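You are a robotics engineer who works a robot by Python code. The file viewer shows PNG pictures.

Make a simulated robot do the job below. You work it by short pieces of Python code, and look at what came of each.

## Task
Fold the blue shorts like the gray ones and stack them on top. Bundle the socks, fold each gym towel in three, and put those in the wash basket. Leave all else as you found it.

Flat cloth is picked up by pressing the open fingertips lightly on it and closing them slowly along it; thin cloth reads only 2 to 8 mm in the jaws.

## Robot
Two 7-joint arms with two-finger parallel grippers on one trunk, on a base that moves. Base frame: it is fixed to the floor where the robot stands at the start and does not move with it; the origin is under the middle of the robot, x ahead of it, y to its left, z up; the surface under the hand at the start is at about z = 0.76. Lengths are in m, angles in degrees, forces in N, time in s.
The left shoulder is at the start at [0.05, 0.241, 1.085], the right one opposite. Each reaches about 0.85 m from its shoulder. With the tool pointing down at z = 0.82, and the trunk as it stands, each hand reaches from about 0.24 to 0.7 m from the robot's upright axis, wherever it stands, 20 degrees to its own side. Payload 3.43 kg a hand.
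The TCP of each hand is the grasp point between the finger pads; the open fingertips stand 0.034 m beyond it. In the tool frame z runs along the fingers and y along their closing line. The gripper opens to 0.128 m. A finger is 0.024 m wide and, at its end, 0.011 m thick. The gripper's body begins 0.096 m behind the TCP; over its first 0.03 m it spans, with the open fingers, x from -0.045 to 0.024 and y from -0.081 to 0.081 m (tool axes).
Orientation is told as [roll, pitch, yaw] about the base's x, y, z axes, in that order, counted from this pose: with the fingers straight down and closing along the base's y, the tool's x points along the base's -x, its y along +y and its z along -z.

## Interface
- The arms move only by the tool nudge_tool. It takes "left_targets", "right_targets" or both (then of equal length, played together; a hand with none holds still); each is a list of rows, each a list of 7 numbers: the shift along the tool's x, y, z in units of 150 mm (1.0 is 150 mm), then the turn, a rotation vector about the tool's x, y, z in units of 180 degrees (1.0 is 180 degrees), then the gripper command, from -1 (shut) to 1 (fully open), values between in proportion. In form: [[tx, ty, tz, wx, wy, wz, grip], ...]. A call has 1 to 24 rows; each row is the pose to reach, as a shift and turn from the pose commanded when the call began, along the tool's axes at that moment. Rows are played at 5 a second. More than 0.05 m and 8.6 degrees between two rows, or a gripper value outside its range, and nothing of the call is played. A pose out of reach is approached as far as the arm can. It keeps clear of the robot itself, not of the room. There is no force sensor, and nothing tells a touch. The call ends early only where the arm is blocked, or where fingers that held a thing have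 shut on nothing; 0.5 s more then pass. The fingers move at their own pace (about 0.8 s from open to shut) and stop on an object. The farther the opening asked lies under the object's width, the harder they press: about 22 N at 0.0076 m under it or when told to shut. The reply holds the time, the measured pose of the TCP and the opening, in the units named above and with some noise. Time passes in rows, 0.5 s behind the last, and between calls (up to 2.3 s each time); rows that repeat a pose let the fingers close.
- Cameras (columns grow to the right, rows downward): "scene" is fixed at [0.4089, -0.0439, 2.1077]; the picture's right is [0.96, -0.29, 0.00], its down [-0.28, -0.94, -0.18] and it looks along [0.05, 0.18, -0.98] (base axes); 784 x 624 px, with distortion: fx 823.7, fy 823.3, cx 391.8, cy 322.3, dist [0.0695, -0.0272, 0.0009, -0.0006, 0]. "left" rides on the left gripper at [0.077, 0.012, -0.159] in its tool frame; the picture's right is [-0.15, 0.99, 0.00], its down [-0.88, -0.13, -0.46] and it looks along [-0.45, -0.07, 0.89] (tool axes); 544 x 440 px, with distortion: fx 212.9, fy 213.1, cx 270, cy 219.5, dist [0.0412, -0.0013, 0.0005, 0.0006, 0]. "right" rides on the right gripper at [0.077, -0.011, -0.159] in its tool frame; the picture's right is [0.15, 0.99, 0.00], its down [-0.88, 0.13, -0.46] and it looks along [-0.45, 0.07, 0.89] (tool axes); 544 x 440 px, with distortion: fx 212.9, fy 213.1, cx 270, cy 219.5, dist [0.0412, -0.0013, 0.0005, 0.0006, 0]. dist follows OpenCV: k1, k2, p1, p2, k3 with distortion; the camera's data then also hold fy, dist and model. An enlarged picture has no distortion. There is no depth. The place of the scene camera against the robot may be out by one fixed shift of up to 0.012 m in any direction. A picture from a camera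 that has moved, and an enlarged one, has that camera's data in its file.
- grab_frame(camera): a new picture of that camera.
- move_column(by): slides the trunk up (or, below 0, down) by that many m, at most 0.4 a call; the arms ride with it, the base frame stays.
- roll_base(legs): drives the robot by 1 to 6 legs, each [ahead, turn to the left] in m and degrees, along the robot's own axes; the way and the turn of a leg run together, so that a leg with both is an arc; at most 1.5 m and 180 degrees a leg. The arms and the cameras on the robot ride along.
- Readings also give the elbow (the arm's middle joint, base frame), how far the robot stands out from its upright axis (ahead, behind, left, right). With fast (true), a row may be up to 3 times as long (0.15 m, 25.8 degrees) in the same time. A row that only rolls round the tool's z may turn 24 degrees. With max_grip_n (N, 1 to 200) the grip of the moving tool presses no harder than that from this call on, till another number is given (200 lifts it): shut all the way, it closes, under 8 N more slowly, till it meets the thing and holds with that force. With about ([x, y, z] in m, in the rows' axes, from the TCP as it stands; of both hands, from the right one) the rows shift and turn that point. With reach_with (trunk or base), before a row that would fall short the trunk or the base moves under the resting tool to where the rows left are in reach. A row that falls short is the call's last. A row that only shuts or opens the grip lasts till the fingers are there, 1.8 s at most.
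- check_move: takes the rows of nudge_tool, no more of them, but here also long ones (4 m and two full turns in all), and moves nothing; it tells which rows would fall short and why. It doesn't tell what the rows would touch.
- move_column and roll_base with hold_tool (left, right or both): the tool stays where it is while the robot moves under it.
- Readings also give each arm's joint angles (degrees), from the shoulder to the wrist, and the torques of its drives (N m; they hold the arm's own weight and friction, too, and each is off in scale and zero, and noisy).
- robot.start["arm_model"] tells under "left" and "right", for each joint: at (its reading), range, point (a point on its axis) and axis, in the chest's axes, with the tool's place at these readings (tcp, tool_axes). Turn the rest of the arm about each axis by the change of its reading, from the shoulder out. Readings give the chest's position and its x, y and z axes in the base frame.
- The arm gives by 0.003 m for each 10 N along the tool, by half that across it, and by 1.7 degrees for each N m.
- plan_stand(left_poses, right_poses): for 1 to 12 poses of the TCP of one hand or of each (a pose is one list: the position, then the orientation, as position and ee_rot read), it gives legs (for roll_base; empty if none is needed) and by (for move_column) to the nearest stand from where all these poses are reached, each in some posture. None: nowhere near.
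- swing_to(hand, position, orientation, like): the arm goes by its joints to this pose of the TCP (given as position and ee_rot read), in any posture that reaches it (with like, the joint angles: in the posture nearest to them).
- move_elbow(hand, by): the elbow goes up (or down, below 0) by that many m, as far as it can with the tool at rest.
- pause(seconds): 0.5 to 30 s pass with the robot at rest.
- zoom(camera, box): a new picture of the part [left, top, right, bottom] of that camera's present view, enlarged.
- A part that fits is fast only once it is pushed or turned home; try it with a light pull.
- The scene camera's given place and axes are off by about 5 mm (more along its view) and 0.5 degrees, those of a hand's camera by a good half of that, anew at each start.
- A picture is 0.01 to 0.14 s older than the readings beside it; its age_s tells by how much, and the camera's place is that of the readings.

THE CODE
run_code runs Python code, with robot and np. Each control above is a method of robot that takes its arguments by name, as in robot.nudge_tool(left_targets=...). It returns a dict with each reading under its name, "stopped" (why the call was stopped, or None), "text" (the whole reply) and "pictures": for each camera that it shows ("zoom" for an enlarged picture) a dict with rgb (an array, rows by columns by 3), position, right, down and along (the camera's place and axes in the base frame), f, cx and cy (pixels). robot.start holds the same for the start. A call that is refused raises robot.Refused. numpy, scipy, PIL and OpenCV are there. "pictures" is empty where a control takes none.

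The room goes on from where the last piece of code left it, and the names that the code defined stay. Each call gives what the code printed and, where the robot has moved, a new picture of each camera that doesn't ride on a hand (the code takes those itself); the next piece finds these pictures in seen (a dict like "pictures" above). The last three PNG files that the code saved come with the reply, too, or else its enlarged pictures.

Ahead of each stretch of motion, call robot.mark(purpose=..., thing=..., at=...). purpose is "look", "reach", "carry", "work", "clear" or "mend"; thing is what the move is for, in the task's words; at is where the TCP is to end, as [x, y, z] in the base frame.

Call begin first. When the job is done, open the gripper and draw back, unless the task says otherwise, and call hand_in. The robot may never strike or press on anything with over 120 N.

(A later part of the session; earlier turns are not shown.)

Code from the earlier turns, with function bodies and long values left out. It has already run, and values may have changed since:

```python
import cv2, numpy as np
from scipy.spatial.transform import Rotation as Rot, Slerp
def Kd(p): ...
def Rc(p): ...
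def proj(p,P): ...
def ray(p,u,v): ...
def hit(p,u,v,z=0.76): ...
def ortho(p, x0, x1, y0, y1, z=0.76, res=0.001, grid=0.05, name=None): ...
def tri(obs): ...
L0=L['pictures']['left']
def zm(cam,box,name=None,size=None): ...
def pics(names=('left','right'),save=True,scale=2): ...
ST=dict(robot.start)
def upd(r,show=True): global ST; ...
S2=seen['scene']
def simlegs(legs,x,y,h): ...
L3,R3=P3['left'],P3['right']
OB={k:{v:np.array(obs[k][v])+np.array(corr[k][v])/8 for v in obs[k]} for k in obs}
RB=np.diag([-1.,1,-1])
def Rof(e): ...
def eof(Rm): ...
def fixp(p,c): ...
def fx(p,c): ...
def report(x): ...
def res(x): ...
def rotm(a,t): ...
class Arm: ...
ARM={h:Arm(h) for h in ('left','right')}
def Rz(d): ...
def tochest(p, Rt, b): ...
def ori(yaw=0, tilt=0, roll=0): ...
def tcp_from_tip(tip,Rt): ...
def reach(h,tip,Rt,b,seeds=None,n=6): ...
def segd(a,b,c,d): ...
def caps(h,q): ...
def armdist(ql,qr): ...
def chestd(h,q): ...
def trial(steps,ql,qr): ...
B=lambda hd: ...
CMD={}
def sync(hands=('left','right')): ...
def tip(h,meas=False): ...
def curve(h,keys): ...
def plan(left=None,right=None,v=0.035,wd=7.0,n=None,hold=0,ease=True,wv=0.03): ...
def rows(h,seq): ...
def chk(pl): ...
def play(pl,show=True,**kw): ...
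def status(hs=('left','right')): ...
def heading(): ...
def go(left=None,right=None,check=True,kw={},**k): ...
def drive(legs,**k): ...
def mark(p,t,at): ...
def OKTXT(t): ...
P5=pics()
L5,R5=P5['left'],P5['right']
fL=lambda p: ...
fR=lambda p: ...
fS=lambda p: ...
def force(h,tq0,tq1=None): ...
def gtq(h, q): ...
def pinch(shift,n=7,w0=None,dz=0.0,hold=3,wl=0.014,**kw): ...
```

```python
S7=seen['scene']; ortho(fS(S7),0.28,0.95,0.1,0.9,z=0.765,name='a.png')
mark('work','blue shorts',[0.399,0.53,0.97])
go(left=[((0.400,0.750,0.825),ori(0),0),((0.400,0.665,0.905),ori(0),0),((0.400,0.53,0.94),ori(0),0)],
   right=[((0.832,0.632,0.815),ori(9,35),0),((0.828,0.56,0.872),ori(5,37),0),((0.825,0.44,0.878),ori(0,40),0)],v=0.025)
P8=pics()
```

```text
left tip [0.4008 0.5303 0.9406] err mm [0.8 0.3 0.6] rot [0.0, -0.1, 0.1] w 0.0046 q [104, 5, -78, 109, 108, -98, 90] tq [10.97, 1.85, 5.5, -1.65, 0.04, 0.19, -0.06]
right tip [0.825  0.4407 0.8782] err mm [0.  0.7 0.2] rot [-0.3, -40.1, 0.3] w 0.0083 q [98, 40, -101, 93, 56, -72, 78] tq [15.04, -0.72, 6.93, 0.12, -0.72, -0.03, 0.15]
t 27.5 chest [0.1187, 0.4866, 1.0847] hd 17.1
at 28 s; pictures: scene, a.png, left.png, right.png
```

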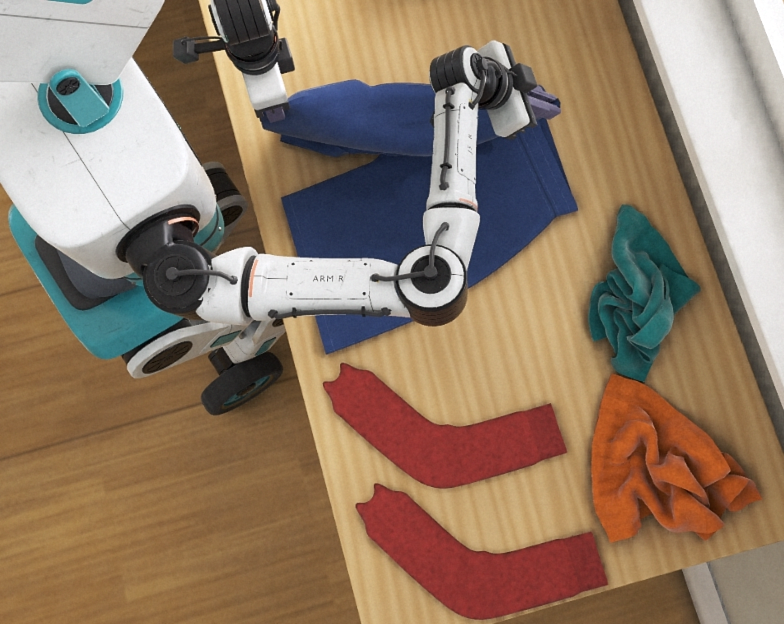

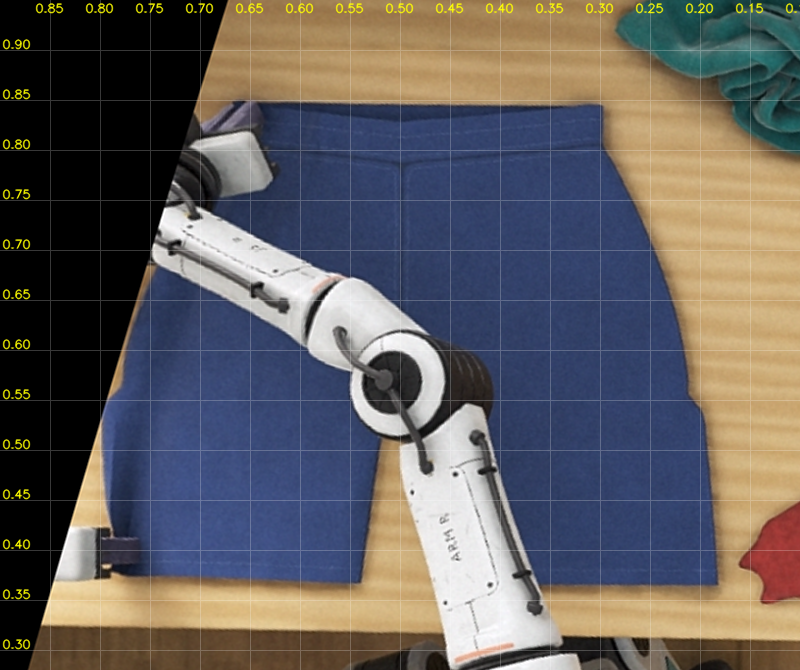

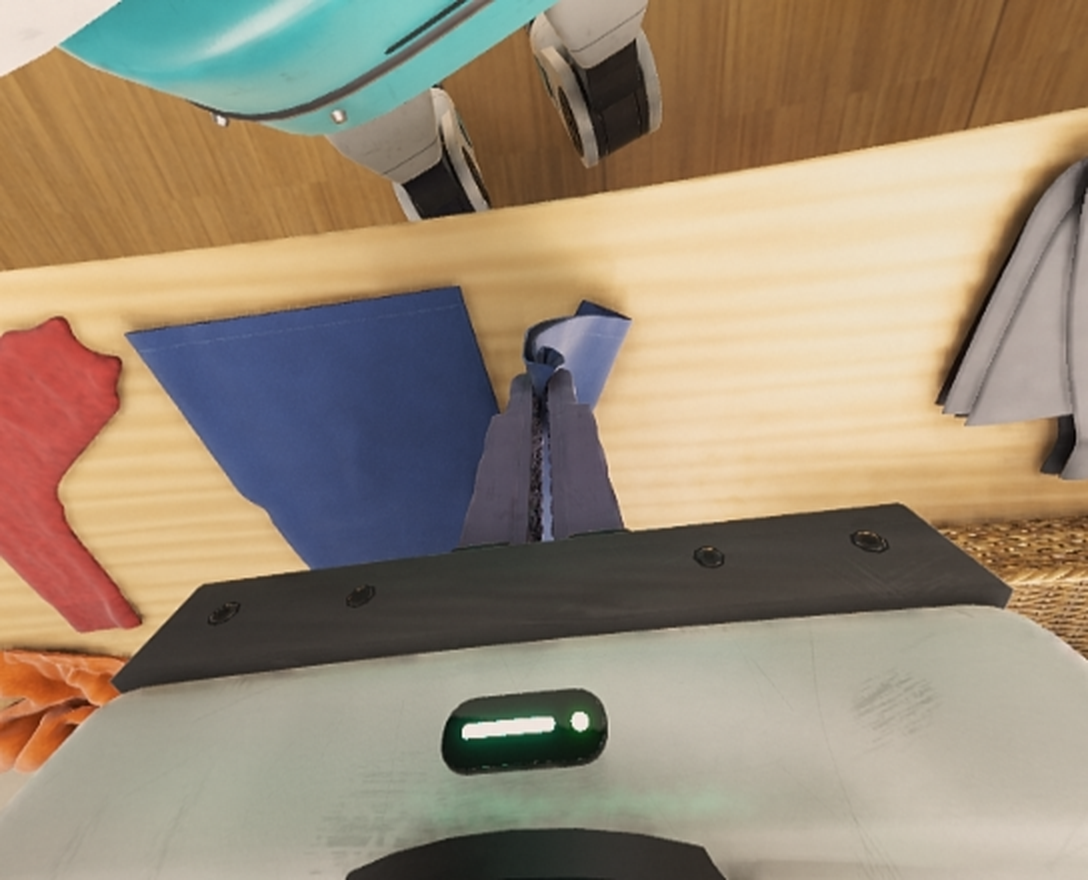

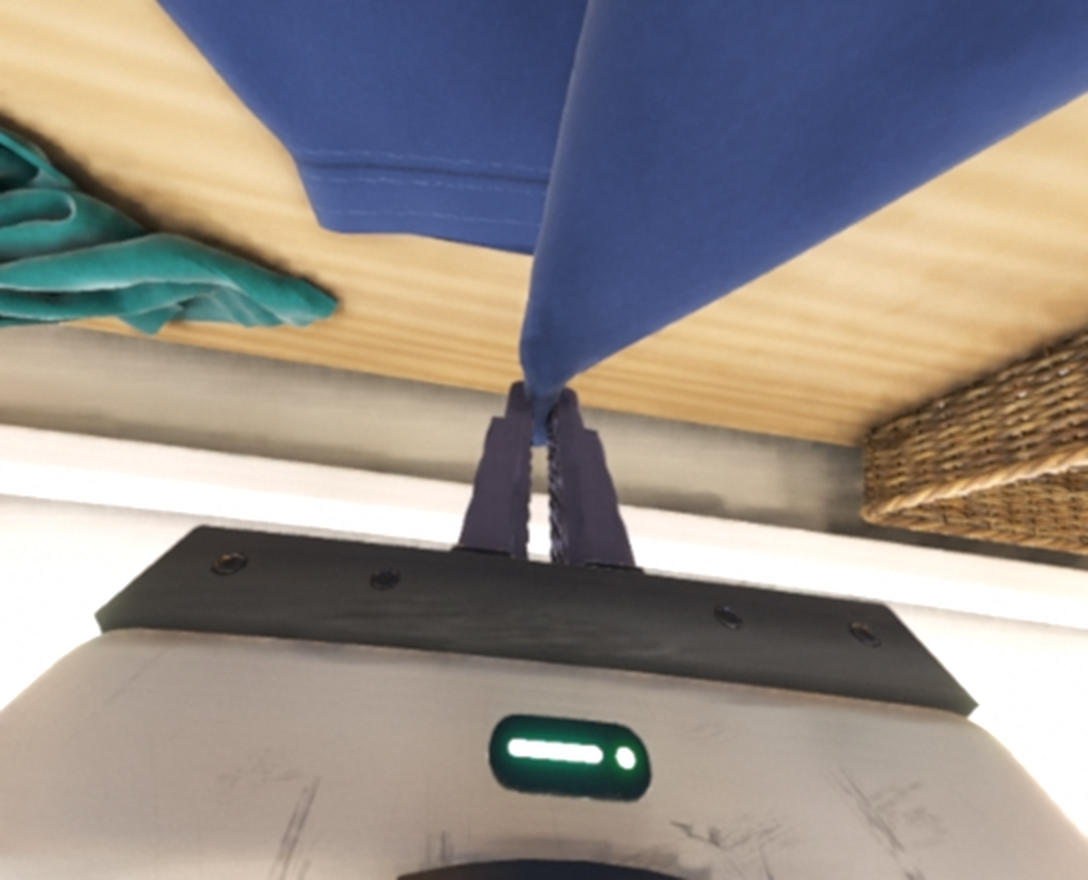

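```python
print(trial([(B(h),(tip('left'),CMD['left'][1]),(tip('right'),CMD['right'][1])) for h in (5,-5,-15)],np.array(ST['left_joint angles']),np.array(ST['right_joint angles'])) and '')
mark('work','blue shorts',[0.399,0.53,0.974])
r=drive([[0,-31]],hold_tool='both'); print(r['text'][:200])
```

```text
hd 5 L [0.4  0.53 0.94] [104  17 -77 119 110 -98 100] 0.0 R [0.82 0.44 0.88] [ 96  21 -99  78  59 -68  71] 0.0 (np.float64(0.141), 'bar', 'fore') (np.float64(0.039), 'cam') (np.float64(0.22), 'fore') span 0.439
hd -5 L [0.4  0.53 0.94] [105  26 -77 126 113 -98 108] 0.0 R [0.82 0.44 0.88] [ 94   4 -97  63  62 -64  63] 0.0 (np.float64(0.123), 'bar', 'fore') (np.float64(0.031), 'cam') (np.float64(0.189), 'fore') span 0.439
hd -15 L [0.4  0.53 0.94] [106  36 -75 134 116 -98 116] 0.0 R [0.82 0.44 0.88] [ 92 -14 -94  43  65 -60  51] 0.0 (np.float64(0.093), 'bar', 'fore') (np.float64(0.018), 'cam') (np.float64(0.161), 'fore') span 0.439

stopped None
left tip [0.4003 0.5326 0.9402] err mm [0. 0. 0.] rot [-0.1, 0.1, 0.4] w 0.0046 q [105, 35, -75, 133, 115, -98, 115] tq [9.73, -0.27, 3.98, -2.63, 0.23, 0.09, -0.05]
right tip [0.8255 0.4464 0.878 ] err mm [0. 0. 0.] rot [-0.1, -40.0, 0.6] w 0.0083 q [92, -12, -94, 46, 64, -60, 52] tq [16.37, 0.6, 5.29, -0.19, -0.52, 0.47, 0.07]
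t 32.9 chest [0.1187, 0.4865, 1.0863] hd -13.4
clock: 32.9
left_position: [0.4004, 0.5327, 0.9742]
left_ee_rot: [-0.1, 0.1, 0.4]
left_grip_width: 0.0046
left_joint angles: [104.9, 35.3, -75.0, 133.2, 115.2, -98.0, 115.2]
left_joint torques: [9.73,
at 33 s; pictures: scene
```

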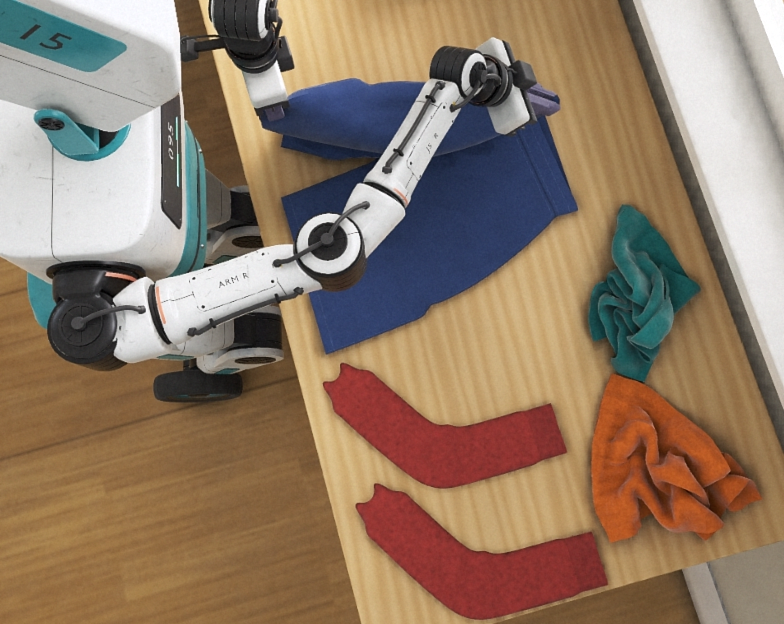

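```python
def Bn(): c=ST['chest position']; return (c[0],c[1],round(heading(),1),c[2])
def Q(h): return np.array(ST[h+'_joint angles'],float)
Lk=[((0.399,0.45,0.925),ori(0),0),((0.397,0.37,0.885),ori(0),0)]
Rk=[((0.826,0.385,0.845),ori(0,36,10),0),((0.828,0.348,0.792),ori(0,33,20),0)]
trial([(Bn(),l[:2],r[:2]) for l,r in zip(Lk,Rk)],Q('left'),Q('right'))
mark('work','blue shorts',[0.81,0.338,0.819])
go(left=Lk,right=Rk,v=0.022)
P9=pics()
```

```text
hd -13.4 L [0.4  0.45 0.92] [104  19 -80 122 109 -95 118] 0.0 R [0.83 0.38 0.84] [ 87   1 -89  52  70 -55  46] 0.0 (np.float64(0.098), 'bar', 'fore') (np.float64(0.038), 'cam') (np.float64(0.183), 'fore') span 0.439
hd -13.4 L [0.4  0.37 0.88] [101   5 -86 109 102 -91 118] 0.0 R [0.83 0.35 0.79] [ 79   6 -83  47  79 -48  32] 0.0 (np.float64(0.062), 'bar', 'fore') (np.float64(0.055), 'cam') (np.float64(0.188), 'fore') span 0.441
left tip [0.3974 0.3697 0.8846] err mm [ 0.4 -0.3 -0.4] rot [-0.2, -0.1, -0.2] w 0.0046 q [100, 5, -86, 109, 101, -91, 118] tq [11.04, 1.44, 5.25, -0.96, -0.01, 0.25, 0.02]
right tip [0.8282 0.3481 0.7924] err mm [0.2 0.1 0.4] rot [23.3, -30.9, -12.4] w 0.0083 q [78, 6, -82, 47, 78, -49, 32] tq [18.55, 0.33, 5.02, 2.14, -0.1, 0.75, 0.14]
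t 35.6 chest [0.1186, 0.4865, 1.0863] hd -13.4
at 36 s; pictures: scene, left.png, right.png
```

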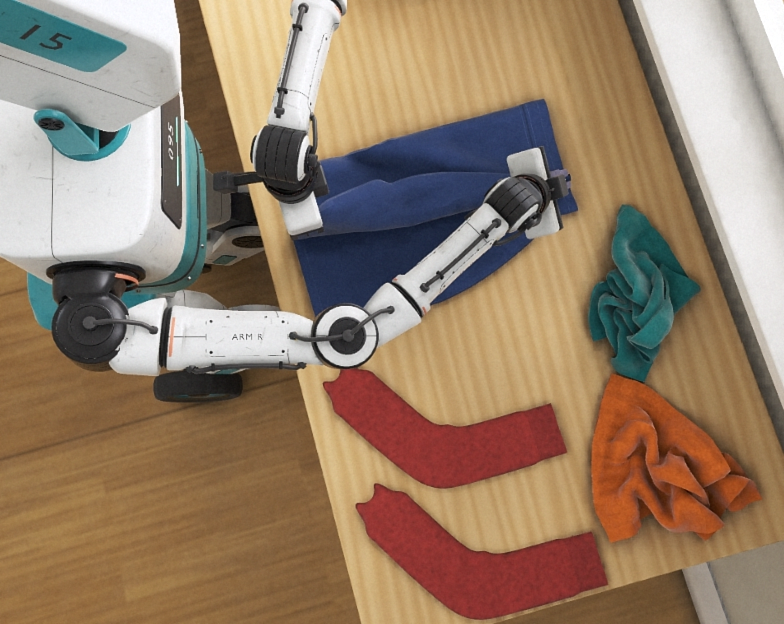

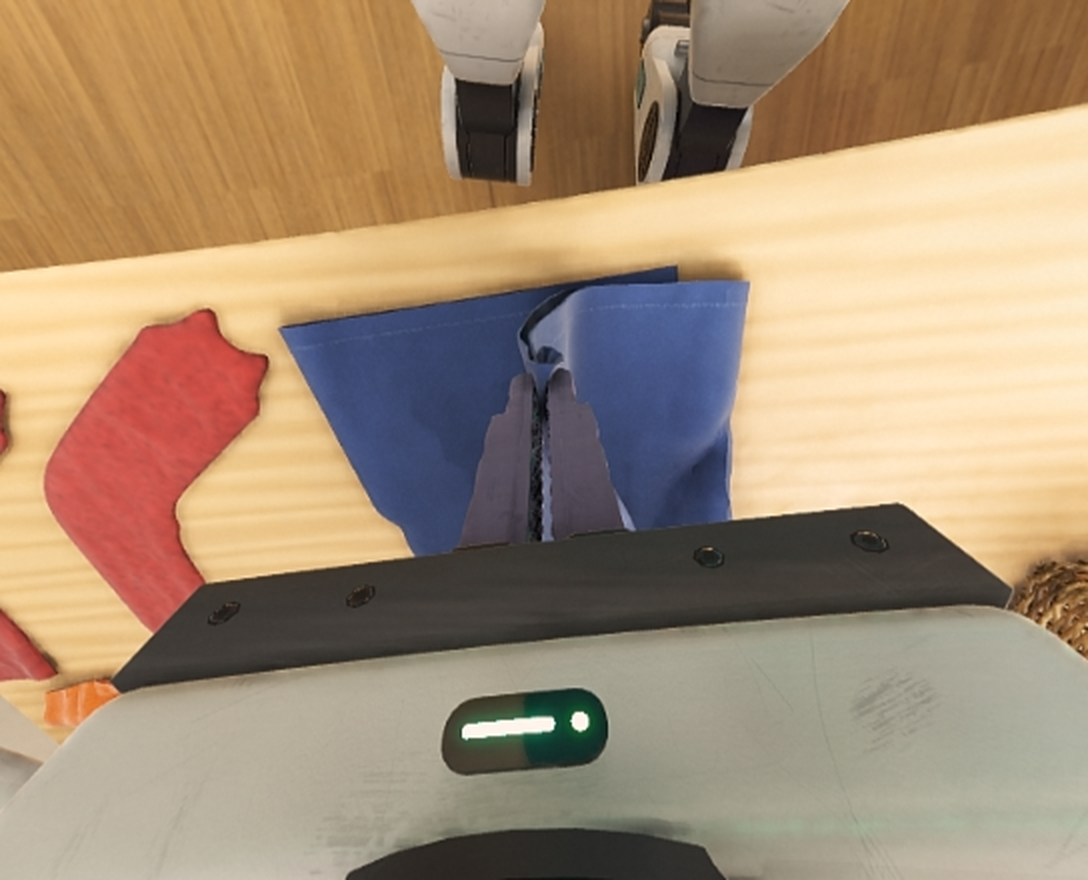

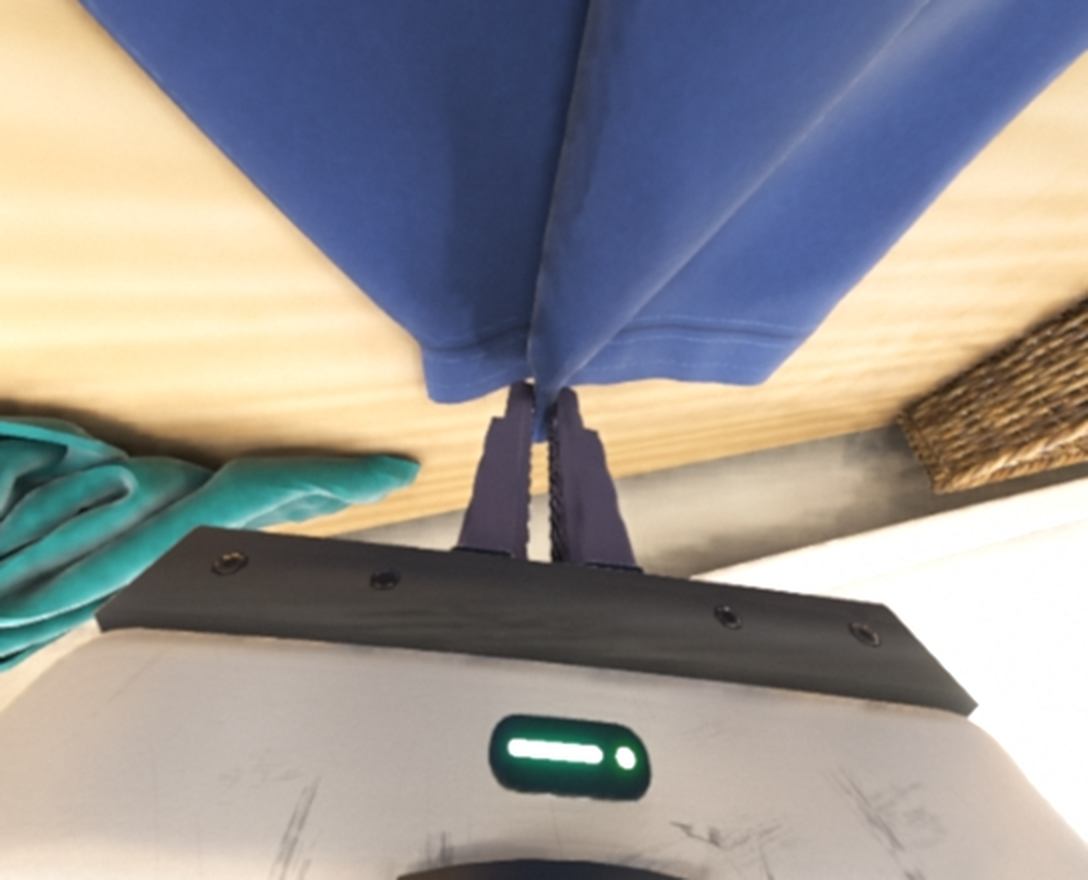

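```python
def scene_ortho(x0,x1,y0,y1,z=0.765,res=0.0007,name='a.png',grid=0.05):
    S=robot.grab_frame(camera='scene')['pictures']['scene']
    uv=proj(fS(S),[[x,y,z] for x in (x0,x1) for y in (y0,y1)])
    box=[int(max(0,uv[:,0].min())),int(max(0,uv[:,1].min())),int(min(784,uv[:,0].max())),int(min(624,uv[:,1].max()))]
    Z=fS(zm('scene',box)); ortho(Z,x0,x1,y0,y1,z=z,res=res,name=name,grid=grid); return Z
scene_ortho(0.3,0.92,0.12,0.62,z=0.77)
ortho(fL(P9['left']),0.3,0.7,0.12,0.62,z=0.77,res=0.0007,name='b.png');
```

```text
at 36 s; pictures: a.png, b.png
```

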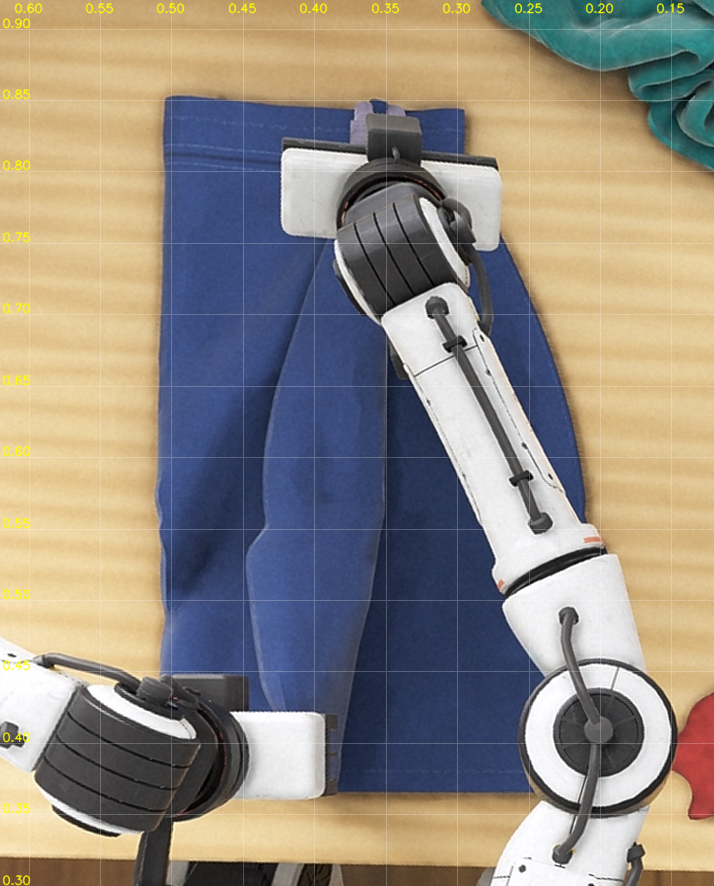

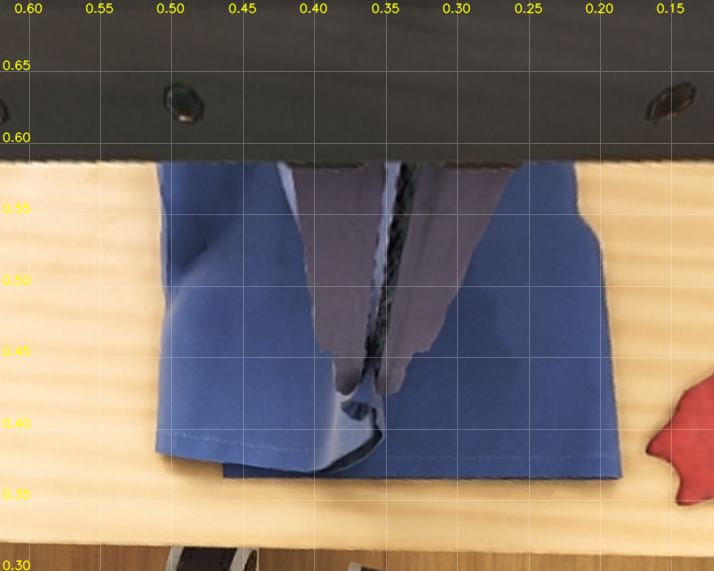

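```python
mark('work','blue shorts',[0.81,0.325,0.815])
go(right=[((0.828,0.334,0.790),ori(0,33,22),0),((0.828,0.330,0.792),ori(0,33,18),0.035),((0.828,0.285,0.792),ori(0,33,10),0.045)],v=0.012,wv=0.012)
Lk=[((0.397,0.365,0.885),ori(0),0),((0.396,0.33,0.878),ori(0),0),((0.395,0.27,0.84),ori(0),0),((0.393,0.235,0.795),ori(0,0,0),0)]
Rk=[((0.79,0.23,0.85),ori(0,28,5),0.05),((0.70,0.12,0.89),ori(0,18,0),0.06),((0.64,0.05,0.90),ori(10,10,0),0.07),((0.60,0.0,0.90),ori(25,5,0),0.07)]
trial([(Bn(),l[:2],r[:2]) for l,r in zip(Lk,Rk)],Q('left'),Q('right'))
mark('work','blue shorts',[0.393,0.235,0.829])
go(left=Lk,right=Rk,v=0.03)
P10=pics(('left',))
scene_ortho(0.3,0.92,0.12,0.62,z=0.77);
```

```text
right tip [0.8276 0.2854 0.7922] err mm [-0.4  0.4  0.2] rot [12.0, -32.6, -6.5] w 0.0454 q [81, 10, -86, 48, 75, -52, 30] tq [17.94, 0.12, 5.55, 1.33, -0.05, 0.5, 0.12]
t 38.4 chest [0.1187, 0.4864, 1.0872] hd -13.4
hd -13.4 L [0.4  0.36 0.88] [100   4 -86 108 101 -91 118] 0.0 R [0.79 0.23 0.85] [ 88  18 -86  58  78 -65  29] 0.0 (np.float64(0.112), 'bar', 'fore') (np.float64(0.056), 'cam') (np.float64(0.216), 'fore') span 0.417
hd -13.4 L [0.4  0.33 0.88] [100  -2 -87 100 100 -91 116] 0.0 R [0.7  0.12 0.89] [ 94  34 -86  70  84 -81  23] 0.0 (np.float64(0.131), 'cam', 'up') (np.float64(0.063), 'cam') (np.float64(0.248), 'fore') span 0.37
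hd -13.4 L [0.4  0.27 0.84] [ 96 -13 -91  86  96 -88 112] 0.0 R [0.64 0.05 0.9 ] [ 96  42 -85  68  90 -90   3] 0.0 (np.float64(0.108), 'cam', 'up') (np.float64(0.076), 'cam') (np.float64(0.264), 'fore') span 0.335
hd -13.4 L [0.39 0.24 0.8 ] [ 92 -20 -96  76  93 -84 109] 0.0 R [0.6 0.  0.9] [ 97  46 -85  65  92 -96 -19] 0.0 (np.float64(0.112), 'cam', 'up') (np.float64(0.087), 'cam') (np.float64(0.273), 'fore') span 0.33
NOT PLAYED: left hand would fall short: row 14, 15 (row 14: the arm would meet the robot's body; short by 0.005 m and 0.0 degrees; no clear posture reaches the last pose from here; it does with the tool turned by [-15.0, 0.0, 0.0] degrees about the base axes; with reach_with the robot looks for a place from which the rows are in reach)
Traceback (most recent call last):
  File "code28", line 8, in <module>
    go(left=Lk,right=Rk,v=0.03)
    ~~^^^^^^^^^^^^^^^^^^^^^^^^^
  File "code19", line 67, in go
    if 'short' in r['text'] and not OKTXT(r['text']): print('NOT PLAYED:',r['text']); raise RuntimeError('out of reach')
                                                                                      ^^^^^^^^^^^^^^^^^^^^^^^^^^^^^^^^^^
RuntimeError: out of reach
at 38 s; pictures: scene
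```

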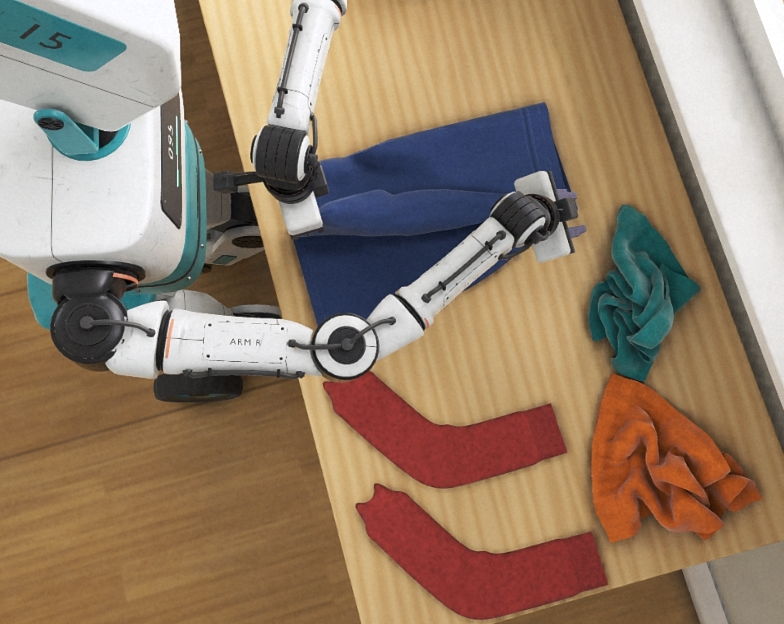

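```python
P10=pics(('right',))
mark('clear','blue shorts',[0.66,0.16,0.93])
go(right=[((0.79,0.24,0.85),ori(0,28,5),0.05),((0.68,0.17,0.89),ori(0,15,0),0.07)])
mark('work','blue shorts',[0.397,0.37,0.919])
drive([[0,-15]],hold_tool='left')
Lk=[((0.396,0.32,0.875),ori(0),0),((0.395,0.265,0.838),ori(0),0),((0.393,0.235,0.795),ori(0,0,0),0)]
chk(plan(left=Lk+[((0.393,0.18,0.785),ori(0,0,0),0)]))
chk(plan(left=Lk[:2]+[((0.393,0.235,0.795),ori(0,0,10),0)]))
scene_ortho(0.3,0.92,0.12,0.62,z=0.77);
```

```text
right tip [0.6802 0.1702 0.8903] err mm [0.2 0.2 0.3] rot [-0.1, -15.0, 0.1] w 0.0705 q [95, 31, -86, 75, 85, -84, 30] tq [16.22, -0.46, 6.88, 0.29, -0.11, 0.16, 0.0]
t 40.8 chest [0.1187, 0.4864, 1.0861] hd -13.4
stopped None
left tip [0.398  0.3716 0.8854] err mm [0. 0. 0.] rot [0.0, 0.0, 0.2] w 0.0046 q [101, 20, -86, 121, 103, -91, 130] tq [11.4, 0.95, 5.24, -1.11, 0.15, 0.16, 0.01]
right tip [0.5815 0.0379 0.89  ] err mm [0. 0. 0.] rot [-0.1, -15.1, -14.7] w 0.0705 q [96, 32, -88, 75, 86, -84, 31] tq [15.67, -0.59, 6.67, 0.04, -0.17, 0.17, 0.16]
t 43.7 chest [0.1187, 0.4864, 1.0868] hd -28.1
8 rows: every row is in reach
7 rows: every row is in reach
at 44 s; pictures: scene, right.png, a.png
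```

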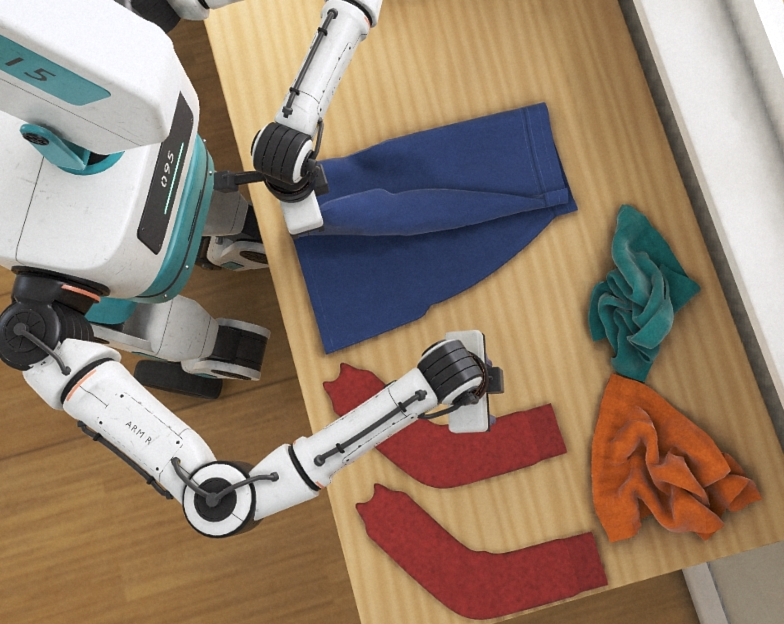

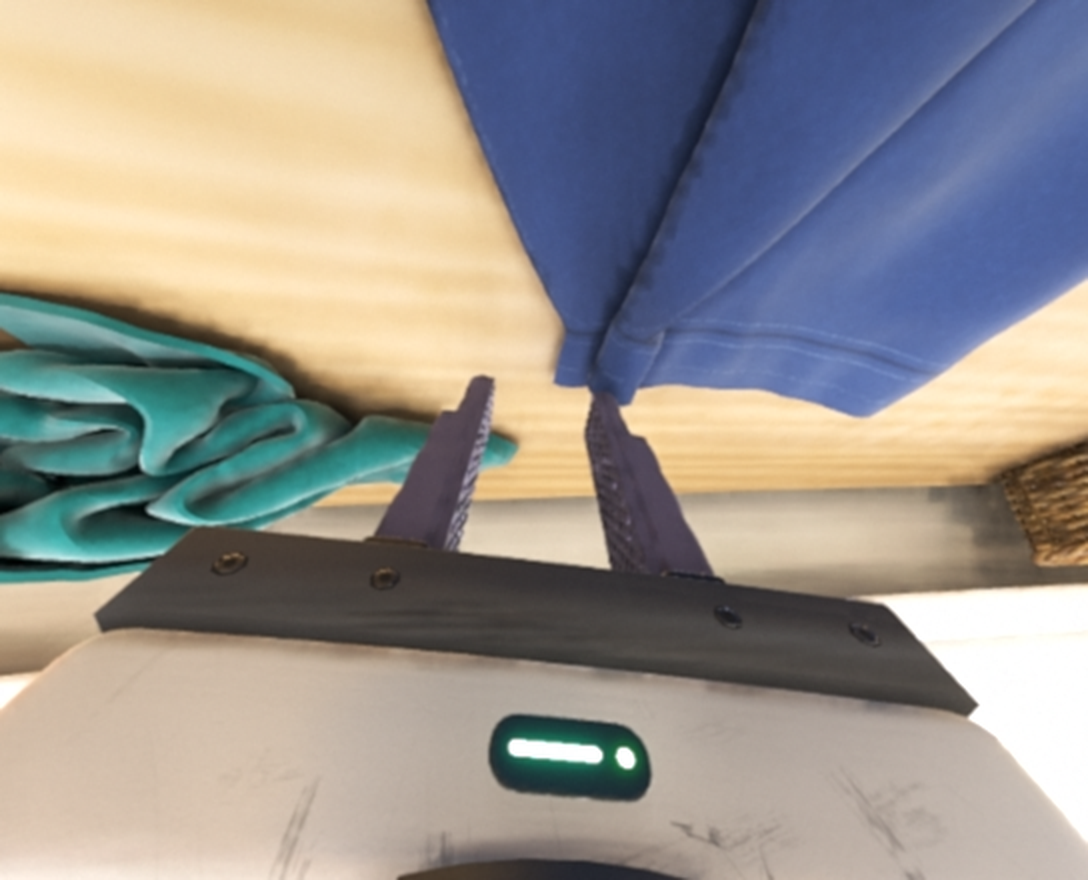

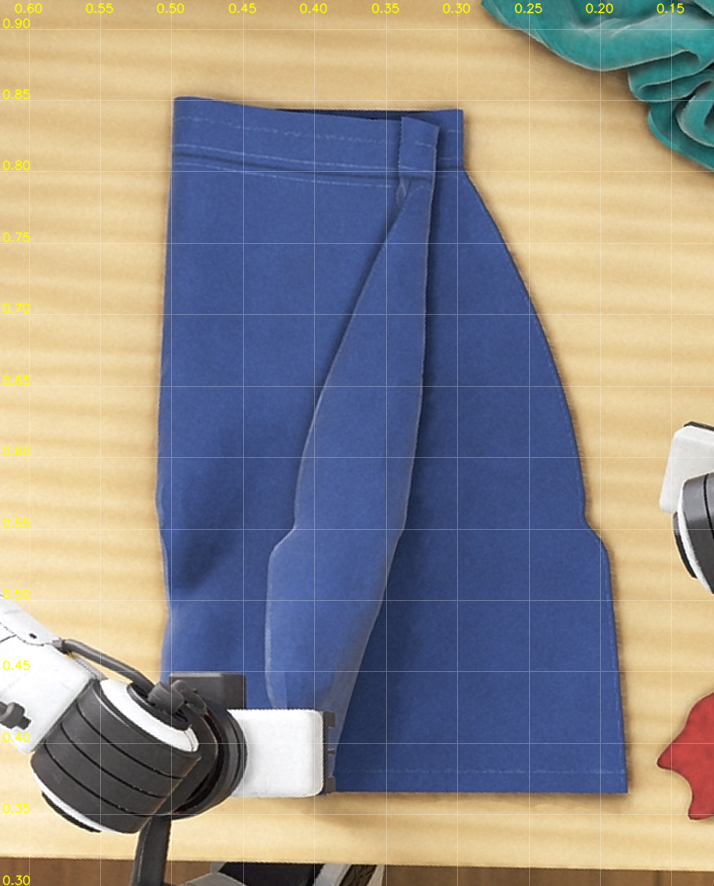

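```python
for rl in (30,25,20,15):
    Lk=[((0.396,0.32,0.872),ori(0,0,rl*.4),0),((0.394,0.262,0.835),ori(0,0,rl*.8),0),((0.392,0.226,0.792),ori(0,0,rl),0)]
    pl=plan(left=Lk,v=0.022); print(rl,end=' ')
    if OKTXT(chk(pl)['text']): break
mark('work','blue shorts',[0.392,0.215,0.824])
play(pl)
P11=pics(('left',))
scene_ortho(0.3,0.92,0.12,0.62,z=0.77);
```

```text
30 10 rows: left hand would fall short: row 7, 8, 9, 10 (row 7: the arm would meet the robot's body; short by 0.008 m and 1.0 degrees; no clear posture reaches the last pose from here; it does with the tool turned by [-30.0, 0.0, 0.0] degrees about the base axes; with reach_with the robot looks for a place from which the rows are in reach)
25 10 rows: left hand would fall short: row 8, 9, 10 (row 8: the arm would meet the robot's body; short by 0.015 m and 1.0 degrees; no clear posture reaches the last pose from here; it does with the tool turned by [-15.0, 0.0, 0.0] degrees about the base axes; with reach_with the robot looks for a place from which the rows are in reach)
20 10 rows: left hand would fall short: row 9, 10 (row 9: the arm would meet the robot's body; short by 0.013 m and 1.0 degrees; no clear posture reaches the last pose from here; it does with the tool turned by [-15.0, 0.0, 0.0] degrees about the base axes; with reach_with the robot looks for a place from which the rows are in reach)
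15 10 rows: every row is in reach
left tip [0.3924 0.2262 0.7922] err mm [0.4 0.2 0.2] rot [15.0, -0.1, -0.1] w 0.0046 q [91, -17, -98, 66, 100, -97, 111] tq [12.71, 0.18, 4.83, -0.26, 0.11, 0.11, -0.04]
t 46.3 chest [0.1187, 0.4866, 1.0868] hd -28.1
at 46 s; pictures: scene, left.png, a.png
```

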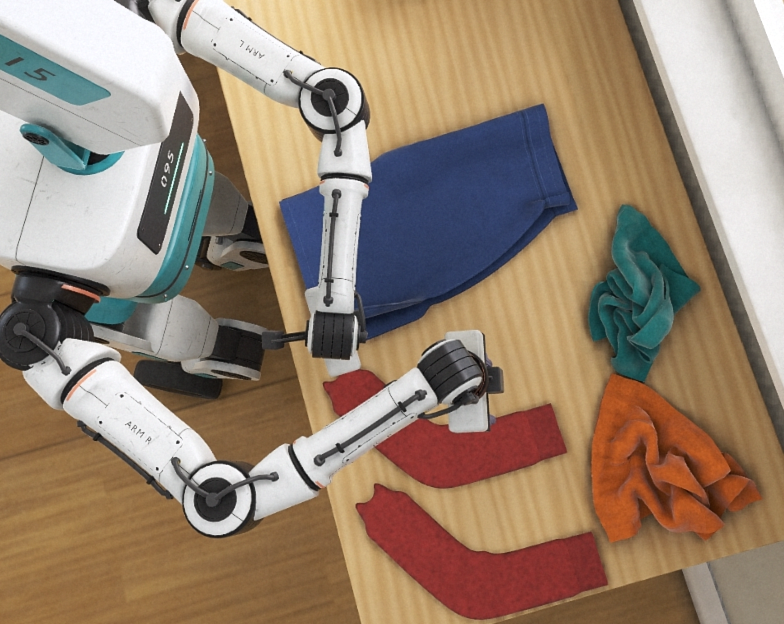

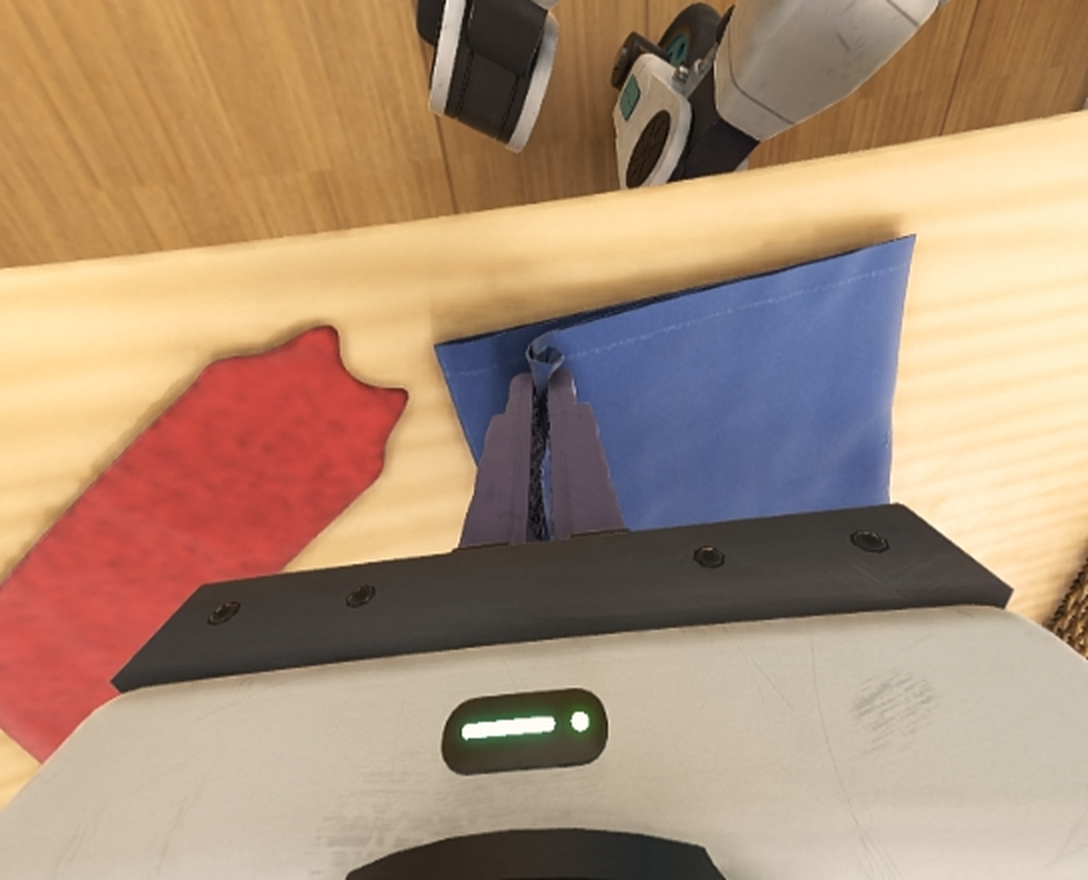

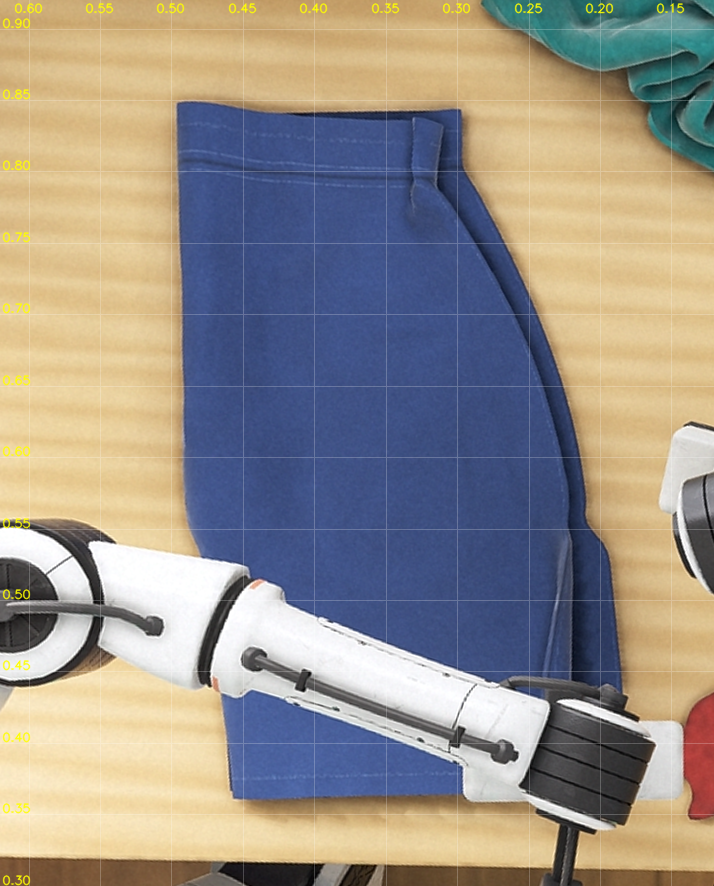

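```python
mark('clear','blue shorts',[0.44,0.30,0.92])
go(left=[((0.392,0.224,0.786),ori(0,0,10),0.032),((0.392,0.190,0.784),ori(0,0,0),0.04),((0.40,0.20,0.83),ori(0,0,0),0.05)],v=0.014,wv=0.012)
P12=pics(('left',))
scene_ortho(0.3,0.92,0.12,0.62,z=0.77)
S=robot.grab_frame(camera='scene')['pictures']['scene']; zm('scene',(500,170,600,250),'b.png');
```

```text
left tip [0.3995 0.1999 0.83  ] err mm [-0.5 -0.1  0. ] rot [-0.2, -0.2, -0.1] w 0.0499 q [95, -8, -93, 81, 95, -87, 116] tq [13.28, 0.29, 5.22, -0.96, 0.1, -0.03, -0.04]
t 48.8 chest [0.1186, 0.4865, 1.087] hd -28.1
at 49 s; pictures: scene, left.png, a.png, b.png
```

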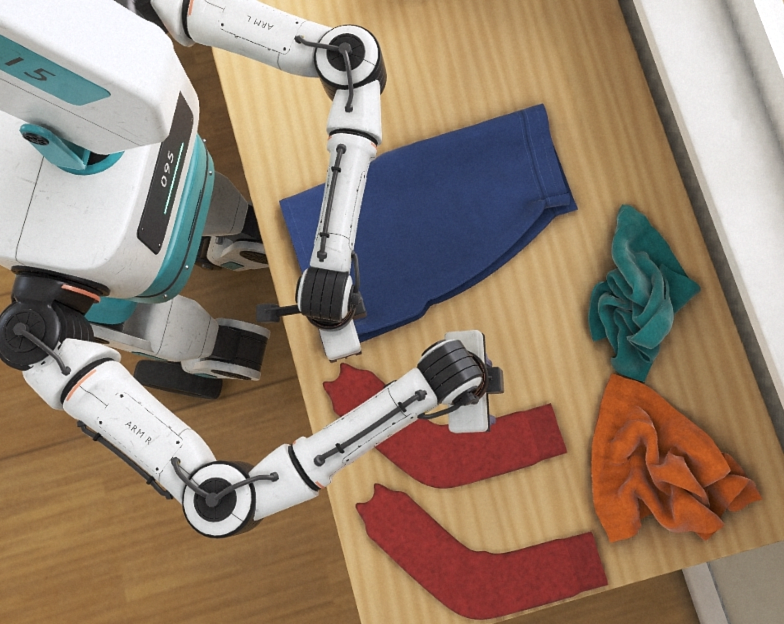

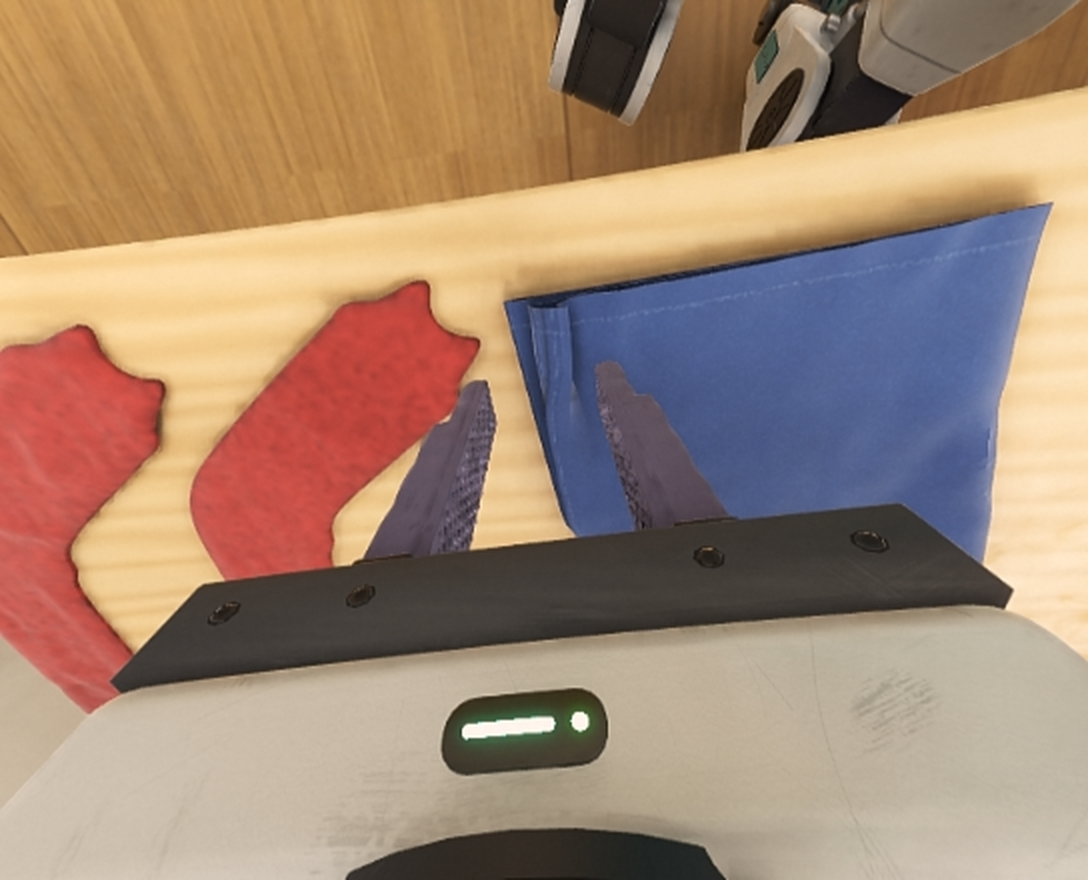

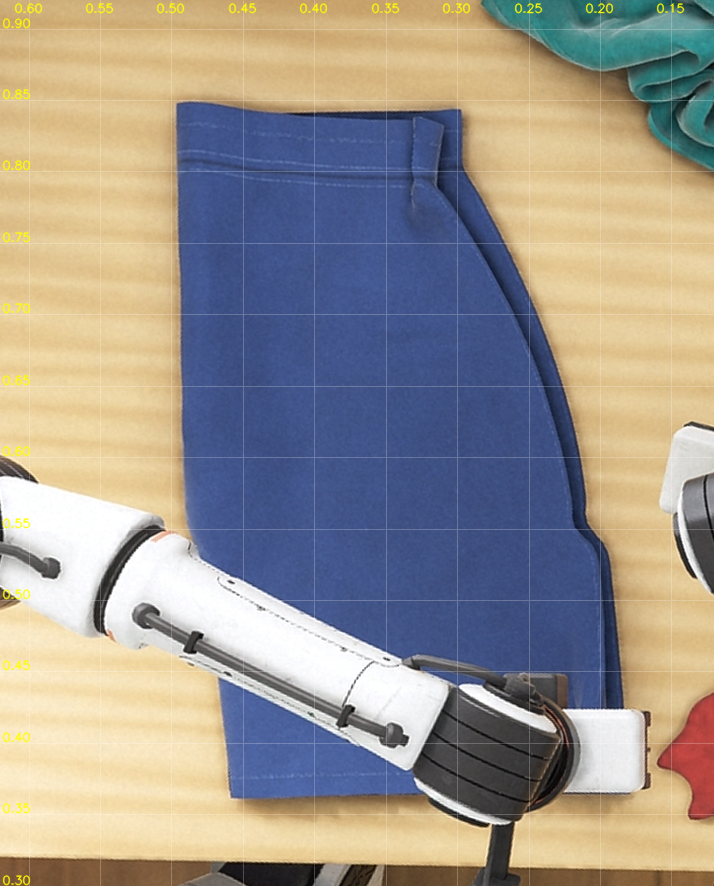

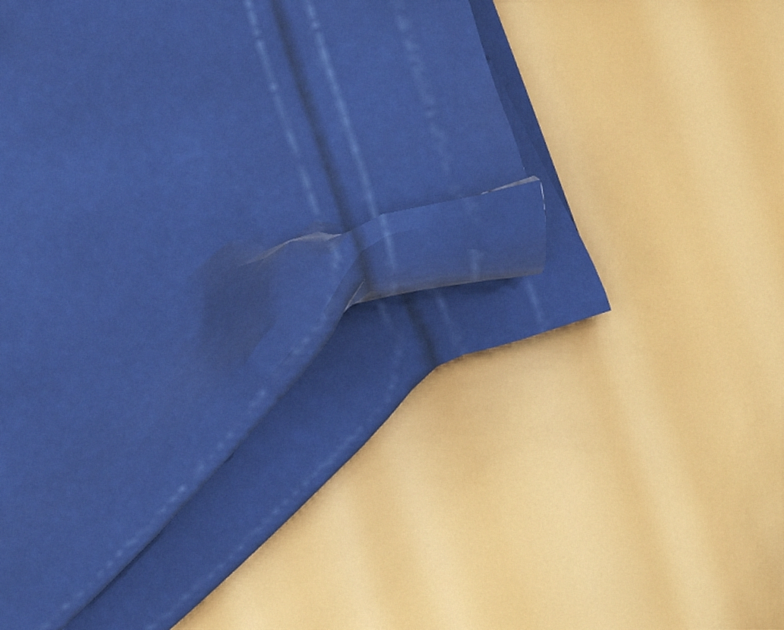

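```python
Lk=[((0.50,0.38,0.87),ori(-45),0.07),((0.571,0.455,0.815),ori(-90),0.07),((0.572,0.455,0.7625),ori(-90),0.07)]
Rk=[((0.58,0.13,0.87),ori(40,5),0.07),((0.572,0.245,0.815),ori(90),0.07),((0.572,0.245,0.7625),ori(90),0.07)]
ql,qr=trial([(Bn(),l[:2],r[:2]) for l,r in zip(Lk,Rk)],Q('left'),Q('right'))
def oriw(yaw,lean,about=0):  # hand with this yaw, fingertips leaned by 'lean' toward the heading 'about'
    return Rz(about)@Rot.from_euler('y',-lean,degrees=True).as_matrix()@Rz(yaw-about)@RB
for b in [(-0.03,0.82,20,1.085),(0.0,0.85,15,1.085)]:
    trial([(Bn(),((0.56,0.455,1.12),oriw(-90,25)),((0.56,0.245,1.12),oriw(90,25)))]+[(b,((x,1.135,z),oriw(-90,a)),((x,0.925,z),oriw(90,a))) for x,z,a in [(0.64,1.07,40),(0.52,0.95,40),(0.385,0.815,45),(0.33,0.82,45)]],ql,qr)
```

```text
hd -28.1 L [0.5  0.38 0.87] [ 97  30 -88 112  98 -93  65] 0.0 R [0.58 0.13 0.87] [ 94  19 -86  66  93 -91 -21] 0.0 (np.float64(0.103), 'bar', 'bar') (np.float64(0.145), 'cam') (np.float64(0.217), 'fore') span 0.262
hd -28.1 L [0.57 0.46 0.82] [ 92  47 -92 113  91 -88   5] 0.0 R [0.57 0.24 0.82] [ 90   7 -90  70  90 -90 -55] 0.0 (np.float64(0.12), 'bar', 'bar') (np.float64(0.191), 'bar') (np.float64(0.194), 'fore') span 0.21
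hd -28.1 L [0.57 0.46 0.76] [ 86  46 -96 112  84 -83   5] 0.0 R [0.57 0.24 0.76] [ 85   6 -93  69  87 -85 -55] 0.0 (np.float64(0.12), 'bar', 'bar') (np.float64(0.192), 'bar') (np.float64(0.192), 'fore') span 0.21
hd -28.1 L [0.56 0.46 1.12] [ 133   35  -85  107  109 -112   10] 0.0 R [0.56 0.24 1.12] [116  17 -73  83  96 -98 -48] 0.0 (np.float64(0.12), 'bar', 'bar') (np.float64(0.106), 'fore') (np.float64(0.171), 'fore') span 0.21
hd 20 L [0.64 1.14 1.07] [111  13 -91  50  91 -67 -70] 0.0 R [0.64 0.92 1.07] [112  16 -88  71  69 -93 -18] 0.0 (np.float64(0.12), 'bar', 'bar') (np.float64(0.189), 'fore') (np.float64(0.193), 'fore') span 0.21
hd 20 L [0.52 1.14 0.95] [104  39 -96 100  73 -62 -42] 0.0 R [0.52 0.92 0.95] [104  20 -92 104  64 -99  11] 0.0 (np.float64(0.12), 'bar', 'bar') (np.float64(0.226), 'fore') (np.float64(0.179), 'fore') span 0.21
hd 20 L [0.38 1.14 0.82] [  84   60 -102  133   33  -58  -19] 0.0 R [0.38 0.92 0.82] [  89    5 -105  120   50 -111   44] 0.0 (np.float64(0.12), 'bar', 'bar') (np.float64(0.141), 'fore') (np.float64(0.062), 'fore') span 0.21
hd 20 L [0.33 1.14 0.82] [  96   66 -115  141   33  -56  -16] 0.011 R [0.33 0.92 0.82] [  94   -5 -107  123   60 -112   57] 0.0 (np.float64(0.125), 'bar', 'bar') (np.float64(0.114), 'fore') (np.float64(0.01), 'fore') span 0.21
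hd -28.1 L [0.56 0.46 1.12] [ 133   35  -85  107  109 -112   10] 0.0 R [0.56 0.24 1.12] [116  17 -73  83  96 -98 -48] 0.0 (np.float64(0.12), 'bar', 'bar') (np.float64(0.106), 'fore') (np.float64(0.171), 'fore') span 0.21
hd 15 L [0.64 1.14 1.07] [113  25 -92  71  86 -70 -56] 0.0 R [0.64 0.92 1.07] [112  15 -87  78  70 -94 -16] 0.0 (np.float64(0.12), 'bar', 'bar') (np.float64(0.214), 'fore') (np.float64(0.189), 'fore') span 0.21
hd 15 L [0.52 1.14 0.95] [107  46 -97 113  70 -67 -32] 0.0 R [0.52 0.92 0.95] [ 104   18  -91  110   65 -100   13] 0.0 (np.float64(0.12), 'bar', 'bar') (np.float64(0.202), 'fore') (np.float64(0.163), 'fore') span 0.21
hd 15 L [0.38 1.14 0.82] [ 100   61 -121  141   30  -60   -5] 0.014 R [0.38 0.92 0.82] [  89    1 -106  125   51 -112   48] 0.0 (np.float64(0.124), 'bar', 'bar') (np.float64(0.106), 'fore') (np.float64(0.022), 'fore') span 0.21
hd 15 L [0.33 1.14 0.82] [ 123   62 -144  141   41  -45   -9] 0.056 R [0.33 0.92 0.82] [  96  -10 -108  128   62 -112   62] 0.0 (np.float64(0.146), 'up', 'fore') (np.float64(0.125), 'fore') (np.float64(-0.031), 'fore') span 0.21
at 49 s; pictures: none, as the robot has not moved
```

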